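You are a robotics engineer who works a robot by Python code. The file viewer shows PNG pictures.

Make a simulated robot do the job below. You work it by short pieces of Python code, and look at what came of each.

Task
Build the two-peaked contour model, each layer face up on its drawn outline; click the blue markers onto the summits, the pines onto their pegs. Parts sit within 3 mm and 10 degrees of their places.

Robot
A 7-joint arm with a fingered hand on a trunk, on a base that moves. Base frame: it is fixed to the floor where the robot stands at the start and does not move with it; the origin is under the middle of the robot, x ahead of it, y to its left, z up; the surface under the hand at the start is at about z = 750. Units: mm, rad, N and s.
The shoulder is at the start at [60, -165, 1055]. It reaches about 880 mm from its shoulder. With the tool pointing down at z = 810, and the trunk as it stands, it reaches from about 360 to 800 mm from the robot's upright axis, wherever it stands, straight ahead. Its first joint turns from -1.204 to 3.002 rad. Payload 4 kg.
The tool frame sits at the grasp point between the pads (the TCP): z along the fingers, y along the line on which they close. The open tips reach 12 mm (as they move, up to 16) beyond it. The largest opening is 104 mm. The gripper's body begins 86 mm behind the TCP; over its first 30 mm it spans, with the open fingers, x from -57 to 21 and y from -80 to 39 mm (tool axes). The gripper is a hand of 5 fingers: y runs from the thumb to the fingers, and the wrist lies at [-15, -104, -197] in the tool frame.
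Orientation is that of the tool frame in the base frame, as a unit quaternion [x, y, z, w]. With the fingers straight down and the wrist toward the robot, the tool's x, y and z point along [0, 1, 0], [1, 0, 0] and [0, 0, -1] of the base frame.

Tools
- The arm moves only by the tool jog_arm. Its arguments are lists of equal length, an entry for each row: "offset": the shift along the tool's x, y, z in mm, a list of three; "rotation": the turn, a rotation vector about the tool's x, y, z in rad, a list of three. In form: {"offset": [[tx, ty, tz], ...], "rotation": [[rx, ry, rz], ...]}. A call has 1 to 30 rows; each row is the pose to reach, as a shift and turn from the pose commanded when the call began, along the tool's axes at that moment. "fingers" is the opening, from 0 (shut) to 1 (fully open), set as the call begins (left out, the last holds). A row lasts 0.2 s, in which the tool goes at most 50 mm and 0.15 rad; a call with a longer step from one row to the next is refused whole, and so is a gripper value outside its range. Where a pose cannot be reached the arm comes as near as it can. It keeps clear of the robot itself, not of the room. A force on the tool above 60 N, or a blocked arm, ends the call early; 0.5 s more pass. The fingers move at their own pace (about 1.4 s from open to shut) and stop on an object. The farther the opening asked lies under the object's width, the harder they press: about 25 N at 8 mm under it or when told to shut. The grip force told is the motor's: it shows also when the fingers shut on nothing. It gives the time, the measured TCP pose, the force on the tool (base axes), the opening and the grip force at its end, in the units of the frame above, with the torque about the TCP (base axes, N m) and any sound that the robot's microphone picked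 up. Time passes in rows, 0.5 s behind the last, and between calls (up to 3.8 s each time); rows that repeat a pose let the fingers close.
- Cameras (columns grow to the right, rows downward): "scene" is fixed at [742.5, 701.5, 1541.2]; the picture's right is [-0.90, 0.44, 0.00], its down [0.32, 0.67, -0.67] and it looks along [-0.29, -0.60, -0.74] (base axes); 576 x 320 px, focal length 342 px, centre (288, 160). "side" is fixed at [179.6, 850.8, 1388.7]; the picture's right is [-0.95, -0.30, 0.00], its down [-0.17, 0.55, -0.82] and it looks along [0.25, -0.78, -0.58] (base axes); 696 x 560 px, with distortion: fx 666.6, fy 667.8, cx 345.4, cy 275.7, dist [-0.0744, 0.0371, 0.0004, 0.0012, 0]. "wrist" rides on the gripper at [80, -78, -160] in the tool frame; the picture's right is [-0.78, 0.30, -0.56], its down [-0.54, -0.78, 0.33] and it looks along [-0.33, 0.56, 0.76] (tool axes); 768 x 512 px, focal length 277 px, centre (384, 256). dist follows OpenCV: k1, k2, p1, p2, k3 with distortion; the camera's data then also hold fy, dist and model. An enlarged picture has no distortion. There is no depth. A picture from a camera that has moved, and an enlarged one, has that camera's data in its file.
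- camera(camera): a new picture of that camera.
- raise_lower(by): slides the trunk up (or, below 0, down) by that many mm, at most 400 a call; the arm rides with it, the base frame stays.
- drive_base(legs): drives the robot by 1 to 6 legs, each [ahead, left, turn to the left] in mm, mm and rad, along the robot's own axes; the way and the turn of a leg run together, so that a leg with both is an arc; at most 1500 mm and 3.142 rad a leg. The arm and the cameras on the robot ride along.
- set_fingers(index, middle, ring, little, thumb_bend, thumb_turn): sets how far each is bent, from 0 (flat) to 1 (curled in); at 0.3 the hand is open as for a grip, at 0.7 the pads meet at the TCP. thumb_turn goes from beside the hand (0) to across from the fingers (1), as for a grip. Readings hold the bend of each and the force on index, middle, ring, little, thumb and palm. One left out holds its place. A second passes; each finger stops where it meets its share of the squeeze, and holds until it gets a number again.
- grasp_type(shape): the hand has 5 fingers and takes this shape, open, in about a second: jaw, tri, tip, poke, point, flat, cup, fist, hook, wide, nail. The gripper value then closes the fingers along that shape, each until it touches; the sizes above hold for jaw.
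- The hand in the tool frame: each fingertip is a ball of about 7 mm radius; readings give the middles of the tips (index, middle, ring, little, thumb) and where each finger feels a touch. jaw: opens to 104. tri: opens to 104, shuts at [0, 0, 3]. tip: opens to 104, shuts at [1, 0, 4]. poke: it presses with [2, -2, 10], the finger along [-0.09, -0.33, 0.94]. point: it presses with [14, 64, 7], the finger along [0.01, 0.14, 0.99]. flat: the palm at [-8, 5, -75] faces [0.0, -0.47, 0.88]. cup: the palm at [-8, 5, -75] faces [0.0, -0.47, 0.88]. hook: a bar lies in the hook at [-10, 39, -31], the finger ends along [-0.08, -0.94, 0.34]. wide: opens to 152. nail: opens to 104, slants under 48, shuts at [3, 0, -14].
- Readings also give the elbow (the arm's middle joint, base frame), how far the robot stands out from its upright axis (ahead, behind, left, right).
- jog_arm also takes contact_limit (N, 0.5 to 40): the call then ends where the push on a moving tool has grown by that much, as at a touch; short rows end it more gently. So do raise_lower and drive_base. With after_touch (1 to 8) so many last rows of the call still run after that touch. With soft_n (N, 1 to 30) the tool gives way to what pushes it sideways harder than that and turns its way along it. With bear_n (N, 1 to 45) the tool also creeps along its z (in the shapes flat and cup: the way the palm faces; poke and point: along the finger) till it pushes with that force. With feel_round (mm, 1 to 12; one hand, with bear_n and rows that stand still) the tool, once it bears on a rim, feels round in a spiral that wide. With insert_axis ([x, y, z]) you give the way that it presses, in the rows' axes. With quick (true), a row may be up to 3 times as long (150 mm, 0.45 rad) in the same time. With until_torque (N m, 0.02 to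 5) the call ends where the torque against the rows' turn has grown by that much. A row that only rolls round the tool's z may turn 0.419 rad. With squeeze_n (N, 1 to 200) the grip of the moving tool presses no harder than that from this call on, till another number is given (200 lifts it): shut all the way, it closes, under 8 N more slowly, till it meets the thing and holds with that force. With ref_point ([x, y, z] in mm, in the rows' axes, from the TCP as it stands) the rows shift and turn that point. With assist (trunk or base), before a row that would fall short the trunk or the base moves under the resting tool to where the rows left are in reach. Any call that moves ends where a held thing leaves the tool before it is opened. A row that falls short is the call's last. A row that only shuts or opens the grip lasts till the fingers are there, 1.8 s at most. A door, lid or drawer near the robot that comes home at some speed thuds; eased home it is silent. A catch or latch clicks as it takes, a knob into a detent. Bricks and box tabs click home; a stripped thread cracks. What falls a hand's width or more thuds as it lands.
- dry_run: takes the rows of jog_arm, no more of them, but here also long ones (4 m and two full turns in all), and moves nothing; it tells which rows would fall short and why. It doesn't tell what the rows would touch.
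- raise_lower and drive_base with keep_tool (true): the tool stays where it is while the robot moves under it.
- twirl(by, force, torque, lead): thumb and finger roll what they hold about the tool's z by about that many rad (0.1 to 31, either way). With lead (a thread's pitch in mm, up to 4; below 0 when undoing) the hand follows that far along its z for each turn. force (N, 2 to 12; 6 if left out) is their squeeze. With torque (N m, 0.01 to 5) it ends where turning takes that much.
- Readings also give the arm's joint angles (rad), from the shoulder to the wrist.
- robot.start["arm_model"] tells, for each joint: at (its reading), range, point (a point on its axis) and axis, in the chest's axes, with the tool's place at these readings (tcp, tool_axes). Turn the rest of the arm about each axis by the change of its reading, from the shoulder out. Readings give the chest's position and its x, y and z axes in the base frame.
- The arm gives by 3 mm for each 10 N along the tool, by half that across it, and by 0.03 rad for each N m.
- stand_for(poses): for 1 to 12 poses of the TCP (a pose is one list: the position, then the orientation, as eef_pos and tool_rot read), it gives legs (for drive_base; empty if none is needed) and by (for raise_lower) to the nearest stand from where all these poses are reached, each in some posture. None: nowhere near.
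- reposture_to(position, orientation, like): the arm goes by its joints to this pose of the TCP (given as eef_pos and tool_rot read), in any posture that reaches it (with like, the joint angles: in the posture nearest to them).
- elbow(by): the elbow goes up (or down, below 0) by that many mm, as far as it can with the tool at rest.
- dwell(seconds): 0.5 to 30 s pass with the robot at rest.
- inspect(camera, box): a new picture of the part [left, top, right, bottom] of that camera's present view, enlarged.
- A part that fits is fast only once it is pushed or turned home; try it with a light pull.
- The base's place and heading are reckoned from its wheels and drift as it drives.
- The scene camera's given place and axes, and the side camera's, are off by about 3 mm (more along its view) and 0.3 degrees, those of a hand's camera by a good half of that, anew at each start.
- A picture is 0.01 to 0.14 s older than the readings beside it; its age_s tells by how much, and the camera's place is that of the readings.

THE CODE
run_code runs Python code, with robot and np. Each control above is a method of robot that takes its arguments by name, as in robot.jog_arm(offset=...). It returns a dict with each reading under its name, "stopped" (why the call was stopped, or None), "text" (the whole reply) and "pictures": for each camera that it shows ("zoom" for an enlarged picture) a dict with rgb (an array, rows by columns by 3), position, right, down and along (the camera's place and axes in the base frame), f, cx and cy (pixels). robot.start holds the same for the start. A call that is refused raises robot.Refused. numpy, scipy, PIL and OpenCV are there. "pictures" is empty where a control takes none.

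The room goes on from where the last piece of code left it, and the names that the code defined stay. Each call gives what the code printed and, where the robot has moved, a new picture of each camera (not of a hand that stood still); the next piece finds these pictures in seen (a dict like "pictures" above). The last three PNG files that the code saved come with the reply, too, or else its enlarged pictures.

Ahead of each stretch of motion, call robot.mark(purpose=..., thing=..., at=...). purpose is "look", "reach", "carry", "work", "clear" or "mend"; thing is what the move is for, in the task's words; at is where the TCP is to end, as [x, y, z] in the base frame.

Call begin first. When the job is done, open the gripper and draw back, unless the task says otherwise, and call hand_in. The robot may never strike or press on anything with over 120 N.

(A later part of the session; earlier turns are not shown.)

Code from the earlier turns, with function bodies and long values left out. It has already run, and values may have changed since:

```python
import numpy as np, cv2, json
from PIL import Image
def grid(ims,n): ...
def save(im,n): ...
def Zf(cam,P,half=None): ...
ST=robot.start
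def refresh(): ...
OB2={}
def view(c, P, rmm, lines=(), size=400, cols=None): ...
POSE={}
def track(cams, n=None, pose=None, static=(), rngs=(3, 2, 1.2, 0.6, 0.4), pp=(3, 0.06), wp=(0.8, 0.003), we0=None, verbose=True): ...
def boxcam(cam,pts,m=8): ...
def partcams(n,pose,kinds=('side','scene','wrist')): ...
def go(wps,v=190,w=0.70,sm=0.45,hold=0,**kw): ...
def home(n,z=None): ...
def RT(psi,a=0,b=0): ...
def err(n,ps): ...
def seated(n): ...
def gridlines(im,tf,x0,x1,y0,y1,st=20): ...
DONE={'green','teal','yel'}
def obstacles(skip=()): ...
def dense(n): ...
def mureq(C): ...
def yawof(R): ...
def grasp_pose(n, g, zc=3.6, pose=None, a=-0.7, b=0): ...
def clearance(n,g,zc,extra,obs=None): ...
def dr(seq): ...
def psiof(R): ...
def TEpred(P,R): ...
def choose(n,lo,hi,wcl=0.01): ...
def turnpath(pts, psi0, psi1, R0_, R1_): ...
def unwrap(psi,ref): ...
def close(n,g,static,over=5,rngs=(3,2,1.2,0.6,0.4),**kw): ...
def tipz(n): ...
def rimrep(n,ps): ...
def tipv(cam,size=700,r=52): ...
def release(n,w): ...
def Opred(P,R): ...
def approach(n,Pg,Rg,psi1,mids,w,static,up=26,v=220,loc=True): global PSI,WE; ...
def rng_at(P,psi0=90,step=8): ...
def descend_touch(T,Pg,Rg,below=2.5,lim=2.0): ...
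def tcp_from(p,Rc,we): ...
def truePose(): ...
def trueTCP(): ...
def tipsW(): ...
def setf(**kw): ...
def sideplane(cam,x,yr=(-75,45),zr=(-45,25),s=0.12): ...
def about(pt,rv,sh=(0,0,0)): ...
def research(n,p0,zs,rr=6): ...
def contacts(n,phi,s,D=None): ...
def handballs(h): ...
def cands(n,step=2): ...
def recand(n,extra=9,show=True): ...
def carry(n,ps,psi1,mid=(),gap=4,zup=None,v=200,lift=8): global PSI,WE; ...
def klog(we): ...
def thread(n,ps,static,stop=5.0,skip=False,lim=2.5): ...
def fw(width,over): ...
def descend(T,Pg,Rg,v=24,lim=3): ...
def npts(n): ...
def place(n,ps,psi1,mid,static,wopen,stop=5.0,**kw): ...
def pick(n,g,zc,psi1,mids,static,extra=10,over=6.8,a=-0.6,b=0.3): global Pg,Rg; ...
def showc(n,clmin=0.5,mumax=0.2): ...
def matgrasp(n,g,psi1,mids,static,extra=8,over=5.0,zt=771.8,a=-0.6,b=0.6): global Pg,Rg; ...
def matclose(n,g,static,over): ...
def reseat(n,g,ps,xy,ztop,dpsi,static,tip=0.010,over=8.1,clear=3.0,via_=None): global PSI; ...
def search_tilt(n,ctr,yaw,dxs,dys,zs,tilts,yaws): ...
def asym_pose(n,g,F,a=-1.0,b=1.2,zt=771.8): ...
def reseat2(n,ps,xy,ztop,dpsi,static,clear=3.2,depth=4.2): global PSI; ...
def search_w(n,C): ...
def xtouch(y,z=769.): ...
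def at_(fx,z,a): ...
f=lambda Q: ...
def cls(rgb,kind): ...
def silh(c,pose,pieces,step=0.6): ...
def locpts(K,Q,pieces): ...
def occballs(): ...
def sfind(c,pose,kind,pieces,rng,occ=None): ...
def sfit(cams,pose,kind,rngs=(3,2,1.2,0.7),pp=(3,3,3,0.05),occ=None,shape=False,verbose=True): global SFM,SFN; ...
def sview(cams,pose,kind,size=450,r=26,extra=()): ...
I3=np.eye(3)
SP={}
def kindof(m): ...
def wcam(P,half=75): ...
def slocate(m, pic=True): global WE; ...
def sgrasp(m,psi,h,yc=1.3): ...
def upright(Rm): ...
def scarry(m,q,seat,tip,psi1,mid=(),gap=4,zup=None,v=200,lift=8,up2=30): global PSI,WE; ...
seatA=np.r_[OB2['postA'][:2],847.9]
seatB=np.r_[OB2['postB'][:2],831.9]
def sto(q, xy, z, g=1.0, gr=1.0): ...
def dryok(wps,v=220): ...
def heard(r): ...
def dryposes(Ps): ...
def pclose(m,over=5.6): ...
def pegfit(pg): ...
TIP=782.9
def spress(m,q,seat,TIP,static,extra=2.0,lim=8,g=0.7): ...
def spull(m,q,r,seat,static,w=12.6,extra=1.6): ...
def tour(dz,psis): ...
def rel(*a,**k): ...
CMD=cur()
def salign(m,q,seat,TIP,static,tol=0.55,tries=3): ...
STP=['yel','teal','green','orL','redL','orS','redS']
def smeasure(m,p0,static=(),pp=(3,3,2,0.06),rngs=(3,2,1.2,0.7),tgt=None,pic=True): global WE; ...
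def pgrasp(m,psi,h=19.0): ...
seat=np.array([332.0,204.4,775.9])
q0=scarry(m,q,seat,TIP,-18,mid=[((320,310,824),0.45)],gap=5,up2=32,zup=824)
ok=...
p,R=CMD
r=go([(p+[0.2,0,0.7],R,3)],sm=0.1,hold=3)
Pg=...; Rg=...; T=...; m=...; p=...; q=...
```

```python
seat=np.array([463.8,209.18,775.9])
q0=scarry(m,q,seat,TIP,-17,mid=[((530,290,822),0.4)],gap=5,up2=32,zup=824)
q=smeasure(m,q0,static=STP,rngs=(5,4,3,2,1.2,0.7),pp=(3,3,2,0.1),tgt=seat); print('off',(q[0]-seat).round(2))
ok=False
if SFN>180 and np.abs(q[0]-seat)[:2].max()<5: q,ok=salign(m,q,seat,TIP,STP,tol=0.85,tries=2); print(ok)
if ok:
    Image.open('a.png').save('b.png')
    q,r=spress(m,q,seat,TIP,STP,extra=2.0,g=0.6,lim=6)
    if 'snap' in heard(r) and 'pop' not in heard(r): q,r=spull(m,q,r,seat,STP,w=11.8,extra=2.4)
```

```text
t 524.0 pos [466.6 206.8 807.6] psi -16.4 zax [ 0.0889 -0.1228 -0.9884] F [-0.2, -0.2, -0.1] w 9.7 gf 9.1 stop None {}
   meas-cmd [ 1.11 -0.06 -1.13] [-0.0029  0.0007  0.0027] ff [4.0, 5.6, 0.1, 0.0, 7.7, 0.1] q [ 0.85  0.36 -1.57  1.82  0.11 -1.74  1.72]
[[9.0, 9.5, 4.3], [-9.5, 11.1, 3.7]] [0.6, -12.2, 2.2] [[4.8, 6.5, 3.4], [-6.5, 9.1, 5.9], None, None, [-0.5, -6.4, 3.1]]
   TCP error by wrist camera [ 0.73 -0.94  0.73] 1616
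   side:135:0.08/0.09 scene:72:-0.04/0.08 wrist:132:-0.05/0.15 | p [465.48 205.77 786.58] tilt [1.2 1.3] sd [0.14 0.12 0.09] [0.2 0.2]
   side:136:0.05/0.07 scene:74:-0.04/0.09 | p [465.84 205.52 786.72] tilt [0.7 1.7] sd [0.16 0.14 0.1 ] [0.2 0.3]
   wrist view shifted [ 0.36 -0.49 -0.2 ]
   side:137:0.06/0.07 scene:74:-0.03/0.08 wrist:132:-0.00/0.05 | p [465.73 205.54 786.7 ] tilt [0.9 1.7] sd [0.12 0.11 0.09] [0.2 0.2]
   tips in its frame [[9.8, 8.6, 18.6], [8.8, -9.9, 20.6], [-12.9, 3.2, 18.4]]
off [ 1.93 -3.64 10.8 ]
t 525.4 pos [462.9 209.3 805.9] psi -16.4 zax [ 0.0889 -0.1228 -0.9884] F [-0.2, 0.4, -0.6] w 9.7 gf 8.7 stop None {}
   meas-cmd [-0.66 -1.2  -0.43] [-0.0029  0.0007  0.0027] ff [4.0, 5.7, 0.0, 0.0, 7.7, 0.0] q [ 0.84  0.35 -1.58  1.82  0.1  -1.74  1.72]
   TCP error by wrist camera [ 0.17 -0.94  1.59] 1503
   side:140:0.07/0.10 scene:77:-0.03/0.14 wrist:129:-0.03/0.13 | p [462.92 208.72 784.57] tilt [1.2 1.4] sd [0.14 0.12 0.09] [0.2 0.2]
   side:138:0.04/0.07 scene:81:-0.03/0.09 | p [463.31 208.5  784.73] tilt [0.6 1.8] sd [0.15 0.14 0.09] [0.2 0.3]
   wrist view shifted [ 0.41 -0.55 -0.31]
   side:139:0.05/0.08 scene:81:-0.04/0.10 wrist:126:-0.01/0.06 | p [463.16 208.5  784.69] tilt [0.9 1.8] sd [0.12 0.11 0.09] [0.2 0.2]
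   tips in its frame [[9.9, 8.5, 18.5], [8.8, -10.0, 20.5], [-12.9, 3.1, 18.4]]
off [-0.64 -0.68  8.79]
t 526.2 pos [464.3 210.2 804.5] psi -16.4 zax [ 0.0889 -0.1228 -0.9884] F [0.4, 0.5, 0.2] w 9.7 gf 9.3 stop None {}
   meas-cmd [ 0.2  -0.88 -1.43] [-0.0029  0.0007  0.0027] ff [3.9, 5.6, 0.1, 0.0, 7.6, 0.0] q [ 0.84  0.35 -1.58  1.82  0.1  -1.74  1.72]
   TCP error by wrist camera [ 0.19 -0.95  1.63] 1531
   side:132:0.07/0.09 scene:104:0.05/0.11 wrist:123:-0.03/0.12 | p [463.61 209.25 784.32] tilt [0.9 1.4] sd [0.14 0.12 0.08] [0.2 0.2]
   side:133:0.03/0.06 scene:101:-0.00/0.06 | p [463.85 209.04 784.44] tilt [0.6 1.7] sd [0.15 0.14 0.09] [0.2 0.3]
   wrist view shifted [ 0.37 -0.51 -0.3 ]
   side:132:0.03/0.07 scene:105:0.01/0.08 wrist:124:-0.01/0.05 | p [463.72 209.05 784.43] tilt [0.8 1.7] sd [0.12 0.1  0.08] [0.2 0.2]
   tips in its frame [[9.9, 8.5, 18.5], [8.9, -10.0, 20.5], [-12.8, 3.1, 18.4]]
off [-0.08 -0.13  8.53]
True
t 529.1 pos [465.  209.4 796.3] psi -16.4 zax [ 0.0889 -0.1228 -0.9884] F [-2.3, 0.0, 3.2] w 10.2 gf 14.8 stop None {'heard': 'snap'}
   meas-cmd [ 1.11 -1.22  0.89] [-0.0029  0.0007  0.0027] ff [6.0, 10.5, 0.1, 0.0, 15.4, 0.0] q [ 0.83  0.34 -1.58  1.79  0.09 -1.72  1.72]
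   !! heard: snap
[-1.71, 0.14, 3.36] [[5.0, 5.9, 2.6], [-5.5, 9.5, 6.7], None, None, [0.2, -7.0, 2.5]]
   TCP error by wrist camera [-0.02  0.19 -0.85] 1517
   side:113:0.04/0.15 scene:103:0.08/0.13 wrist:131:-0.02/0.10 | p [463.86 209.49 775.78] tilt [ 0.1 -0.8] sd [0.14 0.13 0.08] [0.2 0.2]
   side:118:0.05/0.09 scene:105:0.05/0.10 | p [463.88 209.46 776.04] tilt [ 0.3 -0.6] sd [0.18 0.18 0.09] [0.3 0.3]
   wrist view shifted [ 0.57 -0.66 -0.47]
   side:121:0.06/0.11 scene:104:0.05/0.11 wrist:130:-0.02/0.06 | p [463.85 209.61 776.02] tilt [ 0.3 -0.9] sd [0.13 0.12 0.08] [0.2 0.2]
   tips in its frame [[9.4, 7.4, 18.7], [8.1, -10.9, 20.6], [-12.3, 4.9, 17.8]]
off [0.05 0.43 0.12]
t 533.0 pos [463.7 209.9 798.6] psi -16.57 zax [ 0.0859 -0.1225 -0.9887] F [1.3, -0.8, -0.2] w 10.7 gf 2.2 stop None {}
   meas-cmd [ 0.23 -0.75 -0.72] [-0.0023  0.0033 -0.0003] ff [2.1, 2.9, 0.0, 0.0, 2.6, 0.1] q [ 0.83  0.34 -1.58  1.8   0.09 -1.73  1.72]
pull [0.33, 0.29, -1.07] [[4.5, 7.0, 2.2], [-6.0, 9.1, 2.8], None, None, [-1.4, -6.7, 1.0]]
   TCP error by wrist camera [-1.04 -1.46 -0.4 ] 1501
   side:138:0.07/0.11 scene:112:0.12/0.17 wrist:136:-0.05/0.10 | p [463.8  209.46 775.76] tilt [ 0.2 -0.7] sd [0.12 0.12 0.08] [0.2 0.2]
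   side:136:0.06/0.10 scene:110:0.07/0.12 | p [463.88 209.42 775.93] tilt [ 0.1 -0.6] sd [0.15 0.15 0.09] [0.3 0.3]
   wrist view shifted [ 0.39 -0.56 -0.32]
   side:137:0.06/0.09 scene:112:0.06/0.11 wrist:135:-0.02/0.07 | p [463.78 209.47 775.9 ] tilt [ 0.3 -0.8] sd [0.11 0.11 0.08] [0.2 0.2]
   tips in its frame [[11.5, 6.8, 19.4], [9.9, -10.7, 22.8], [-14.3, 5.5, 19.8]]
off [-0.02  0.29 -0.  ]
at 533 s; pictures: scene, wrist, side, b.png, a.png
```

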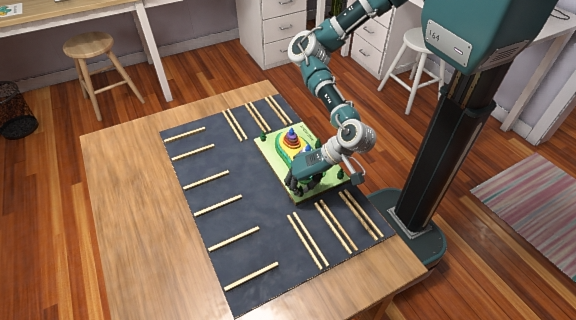

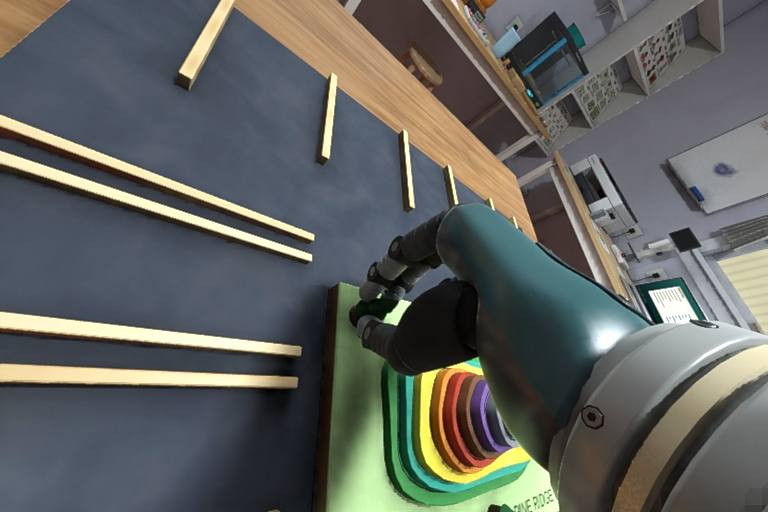

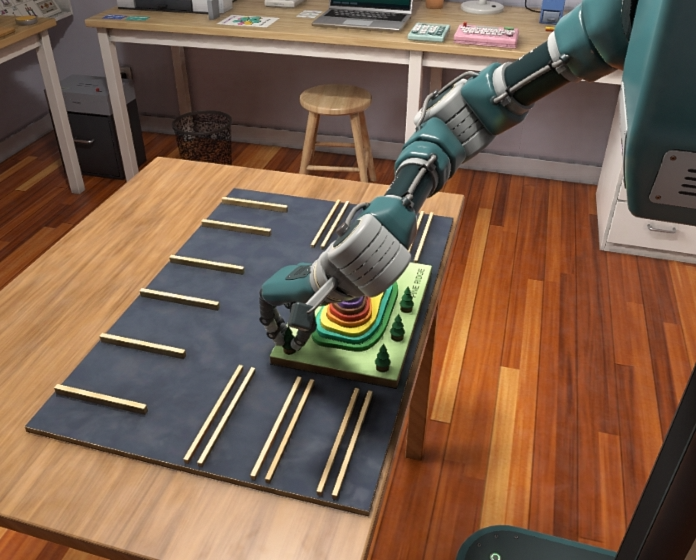

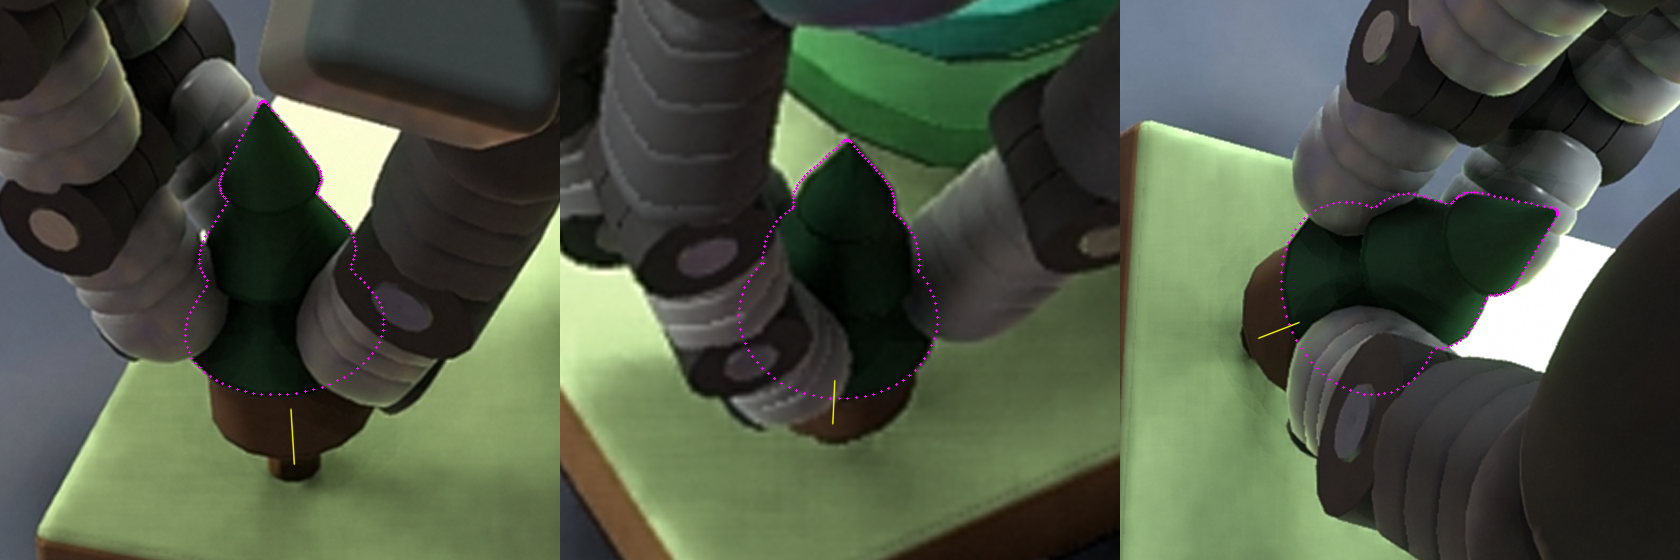

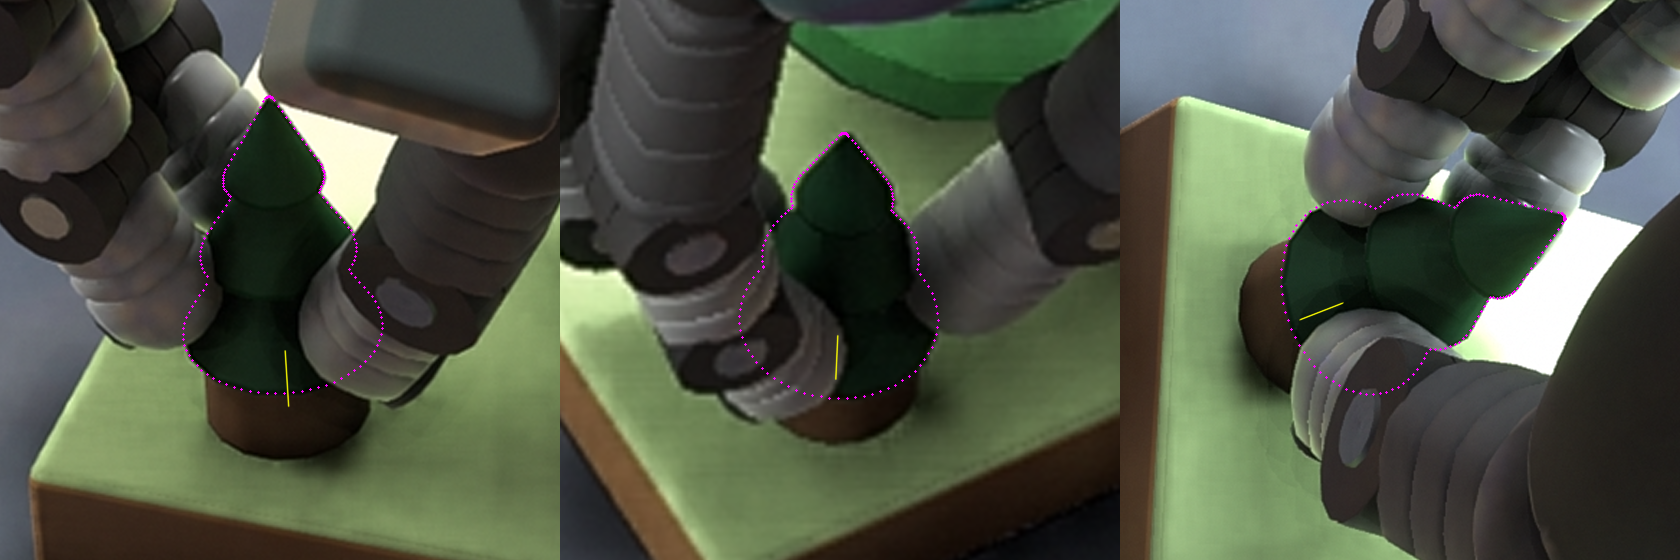

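```python
DONE.add(m); SP[m]=q; p,R=CMD; end=np.array([500,150,985.])
robot.mark(purpose='clear',thing='pine',at=end.tolist())
r=go([(p+[0,0,0.3],R,1.5),(p+[0,0,14],R,45),(p+[0,0,50],R,130),(end,RT(-10))],v=200,fingers=fw(40,0)); PSI=-10; print(heard(r))
for m_,s_ in [('mk1',seatA),('mk2',seatB),('pine4',OB2['peg2']),('pine3',OB2['peg5']),('pine2',OB2['peg4']),('pine5',OB2['peg3']),('pine1',OB2['peg1'])]:
    s_=np.r_[s_[:2],s_[2] if m_[:2]=='mk' else 775.9]; k=kindof(m_); cams=[(c,Zf(c,s_+[0,0,15])) for c in('side','scene')]
    qq=sfit(cams,(s_,I3),k,verbose=False); print(m_,'off',(qq[0]-s_).round(2),'tilt',np.degrees(qq[1][:2,2]).round(1),SFN)
for n in ['green','teal','yel','orL','redL','brL','puL','gray','white','orS','redS','brS','puS']:
    e,a=err(n,POSE[n]); print(n,'when seated: dz %.2f'%(POSE[n][0][2]-home(n)[0][2]),e.round(2),a.round(1))
ctr=np.array([402,85,810.])
ims=[]
for k in('side','scene'):
    Q=np.array([[x,y,z] for x in(310,495) for y in(-56,228) for z in(770,)]+[[400,130,880],[404,33,865],[470,-34,822]],float)
    c=boxcam(k,Q,6)[1]; ims.append(cv2.resize(c['rgb'],(900,int(900*c['rgb'].shape[0]/c['rgb'].shape[1])),interpolation=cv2.INTER_CUBIC))
save(grid(ims,2),'a.png')
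ims=[]
for P in ([401,130,828.],[404,33,820.]):
    for k in('side','scene'): ims.append(view(Zf(k,np.array(P)),np.array(P),55,size=700))
save(grid(ims,2),'b.png')
```

```text
t 537.4 pos [501.3 150.  985.2] psi -9.98 zax [ 0.0041 -0.0018 -1.    ] F [-0.3, -0.1, -0.4] w 38.3 gf 0.0 stop None {}
   meas-cmd [1.3 0.  0.2] [-0.0018 -0.0041  0.0004] ff [0.1, 0.0, 0.1, 0.1, 0.0, 0.0] q [ 1.08  0.61 -1.22  2.11  0.58 -1.77  1.42]

mk1 off [ 0.16 -0.17  1.1 ] tilt [-0.1  0.2] 362
mk2 off [ 0.23 -0.11  0.98] tilt [ 0.1 -0.8] 279
pine4 off [ 0.3  -0.09 -0.  ] tilt [-0.2 -0.2] 350
pine3 off [0.11 0.1  0.14] tilt [ 0.1 -0.6] 474
pine2 off [ 0.1  -0.1   0.09] tilt [ 0.1 -0.4] 456
pine5 off [0.12 0.03 0.01] tilt [-0.1 -0.3] 461
pine1 off [0.1  0.12 0.16] tilt [ 0.1 -0.4] 457
green when seated: dz -0.08 [0.22 0.33] [-0.   0.   0.5]
teal when seated: dz -0.08 [ 0.32 -0.25] [-0.1  0.1 -0.1]
yel when seated: dz -0.06 [0.43 0.23] [-0.  -0.1  0.2]
orL when seated: dz -0.13 [-0.12  0.36] [-0.   0.   0.4]
redL when seated: dz -0.13 [-0.41 -0.11] [-0.  -0.1 -0.3]
brL when seated: dz -0.17 [0.24 0.12] [-0.2 -0.  -0. ]
puL when seated: dz -0.18 [0.23 0.24] [0.  0.1 1.2]
gray when seated: dz -0.14 [ 0.17 -0.65] [ 0.1  0.1 -0.5]
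white when seated: dz -0.09 [ 0.08 -0.16] [-0.   1.8 -1.7]
orS when seated: dz -0.09 [0.05 0.11] [-0.  -0.  -0.7]
redS when seated: dz -0.18 [-0.01 -0.49] [ 0.1 -0.1  0.5]
brS when seated: dz -0.14 [-0.2   0.02] [-0.  -0.1  0.6]
puS when seated: dz 0.27 [ 0.4 -0.3] [-0.3 -0.5 -1.8]
at 537 s; pictures: scene, wrist, side, a.png, b.png
```

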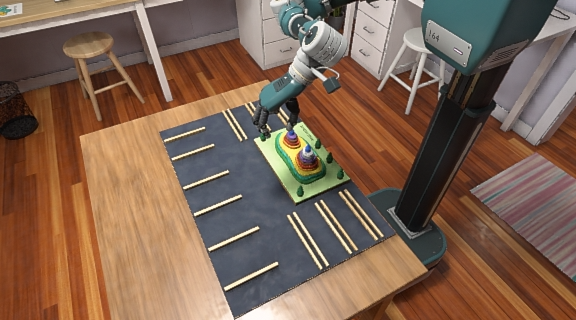

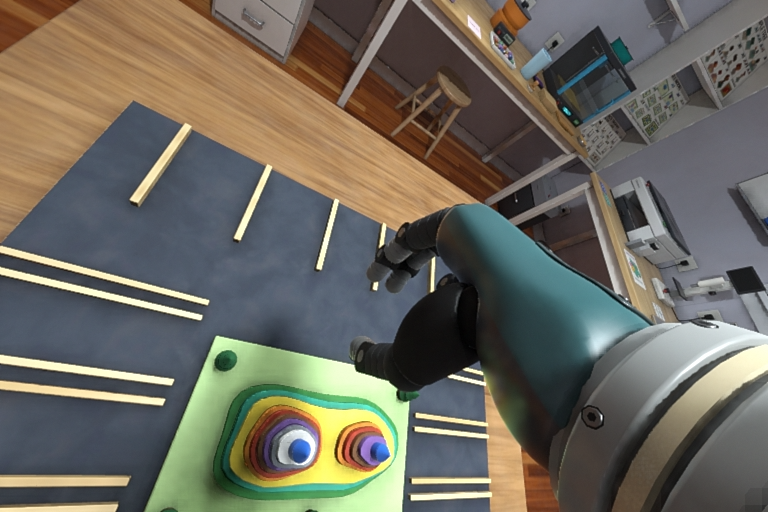

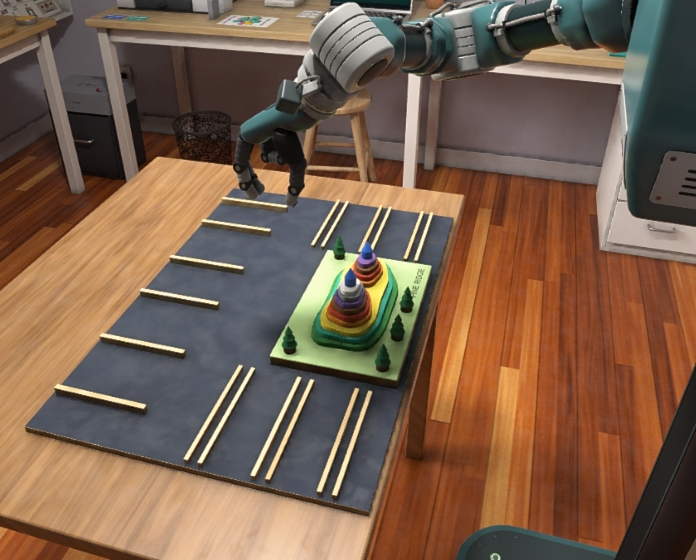

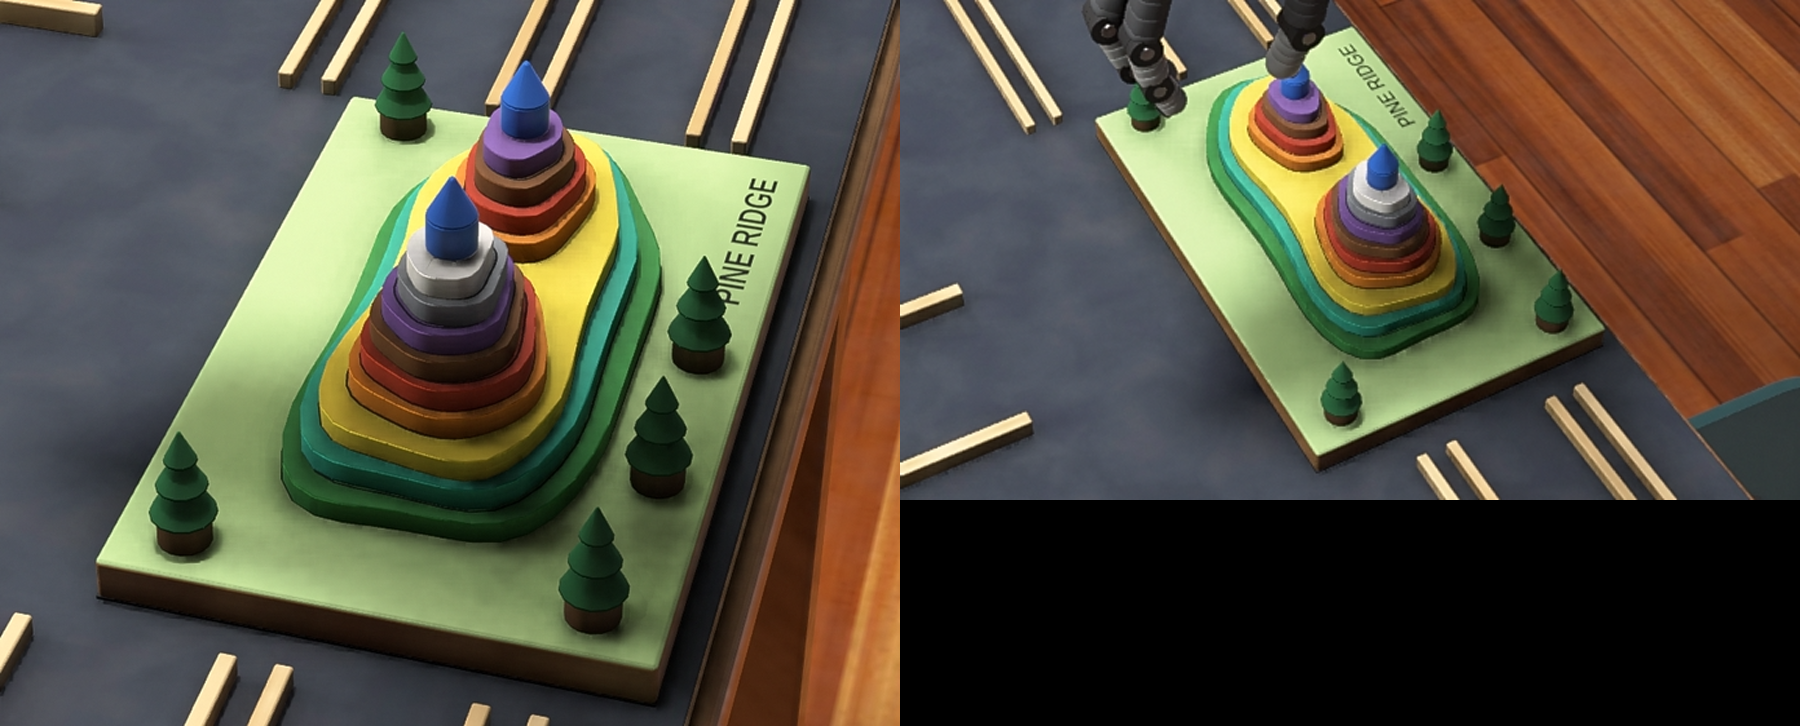

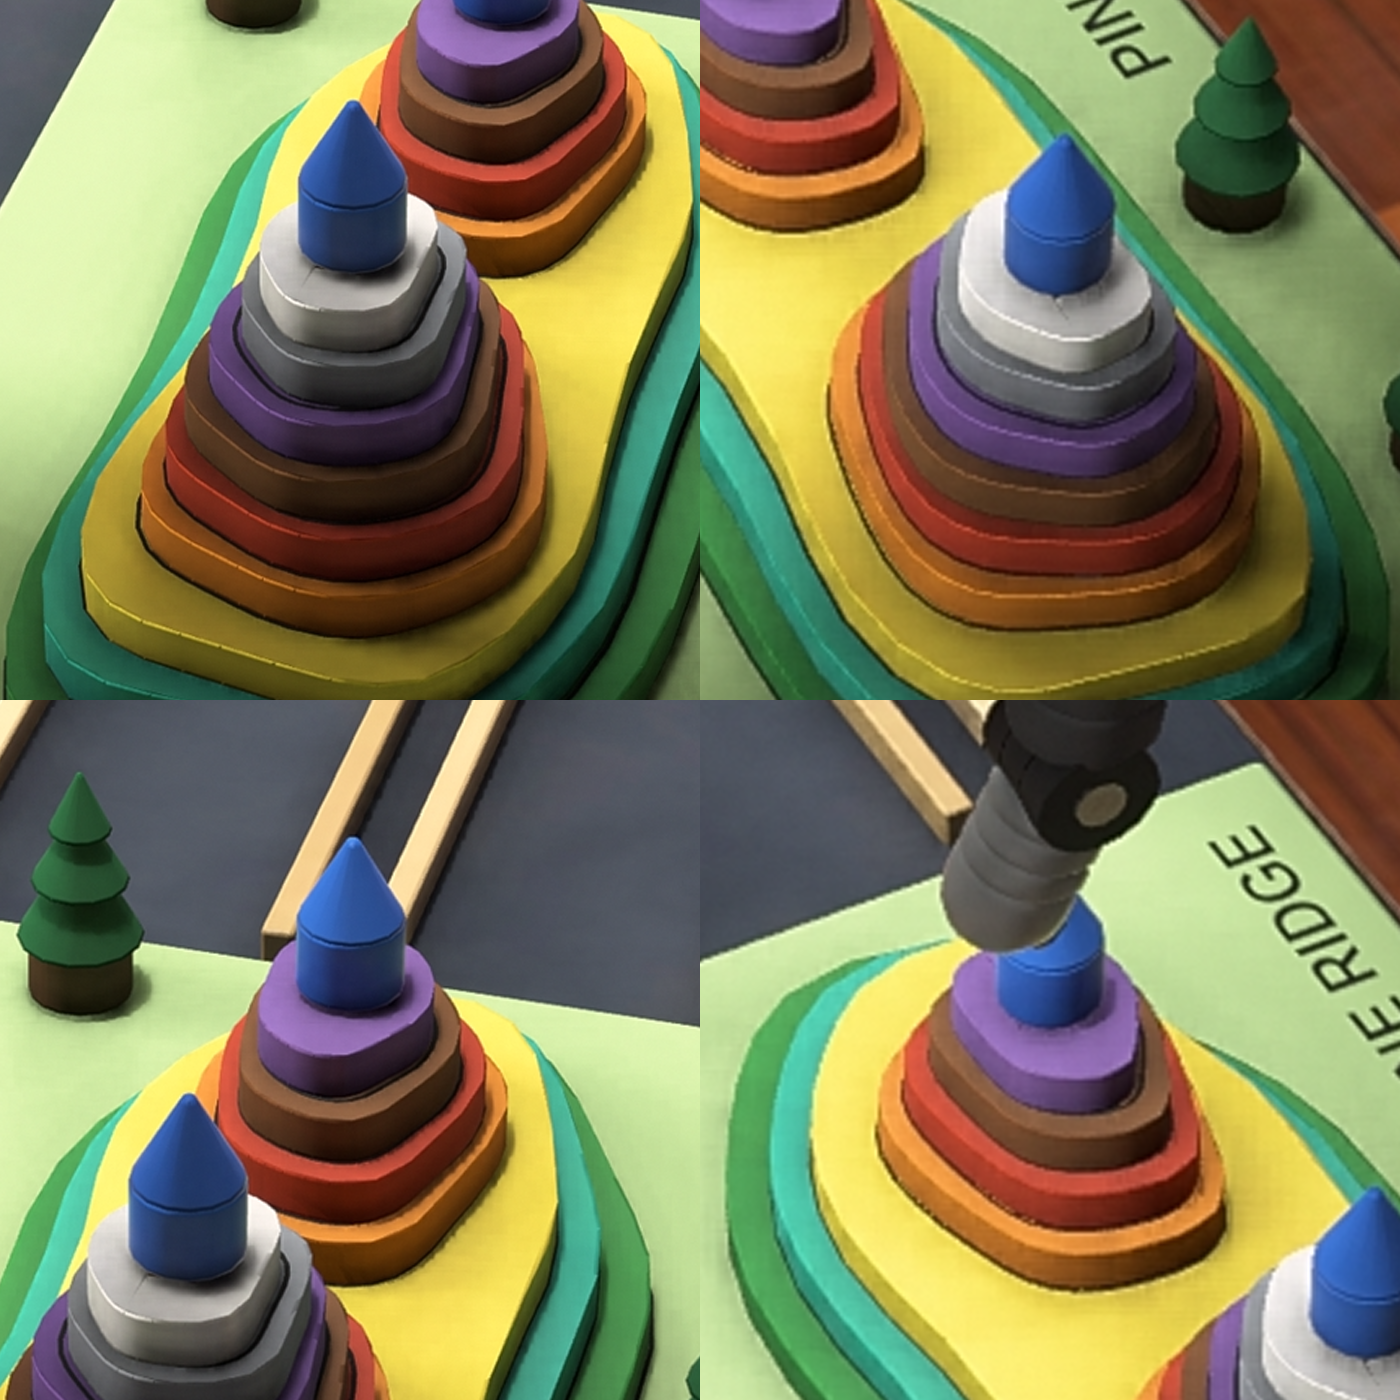

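```python
for n in ['white','puS','gray','brS']:
    ps_,_,_=track(partcams(n,POSE[n],('side','scene')),n,POSE[n],rngs=(1.5,1.0,0.6,0.4),verbose=False); e,a=err(n,ps_); print(n,'dz %.2f'%(ps_[0][2]-home(n)[0][2]),e.round(2),a.round(1))
refresh(); ims=[]
for P in ([401,130,835.],[404,33,822.]): ims.append(view(Zf('wrist',np.array(P),75),np.array(P),48,size=800))
save(np.hstack(ims),'a.png')
```

```text
white dz -0.01 [ 0.91 -0.03] [-0.1 -0.1 -0.7]
puS dz -0.14 [ 0.3  -0.48] [-0.3  1.1 -0.9]
gray dz 0.08 [-0.6  -0.53] [-0.1 -0.3  0.2]
brS dz -0.31 [ 0.09 -0.51] [0.2 1.1 0.6]
at 537 s; pictures: a.png
```

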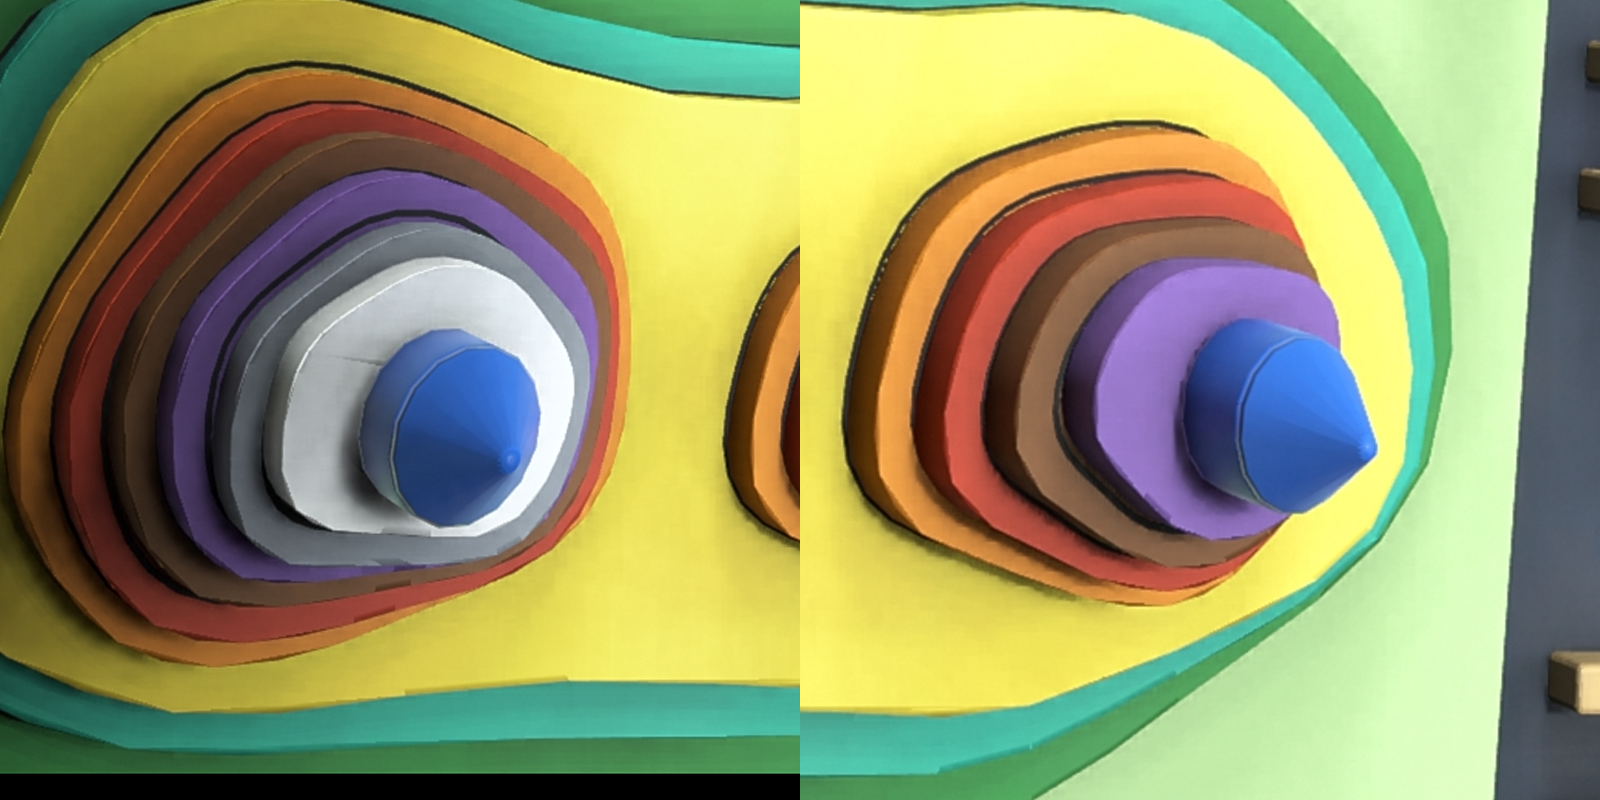

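Request:
hand_in()

```text
Handed in.
```

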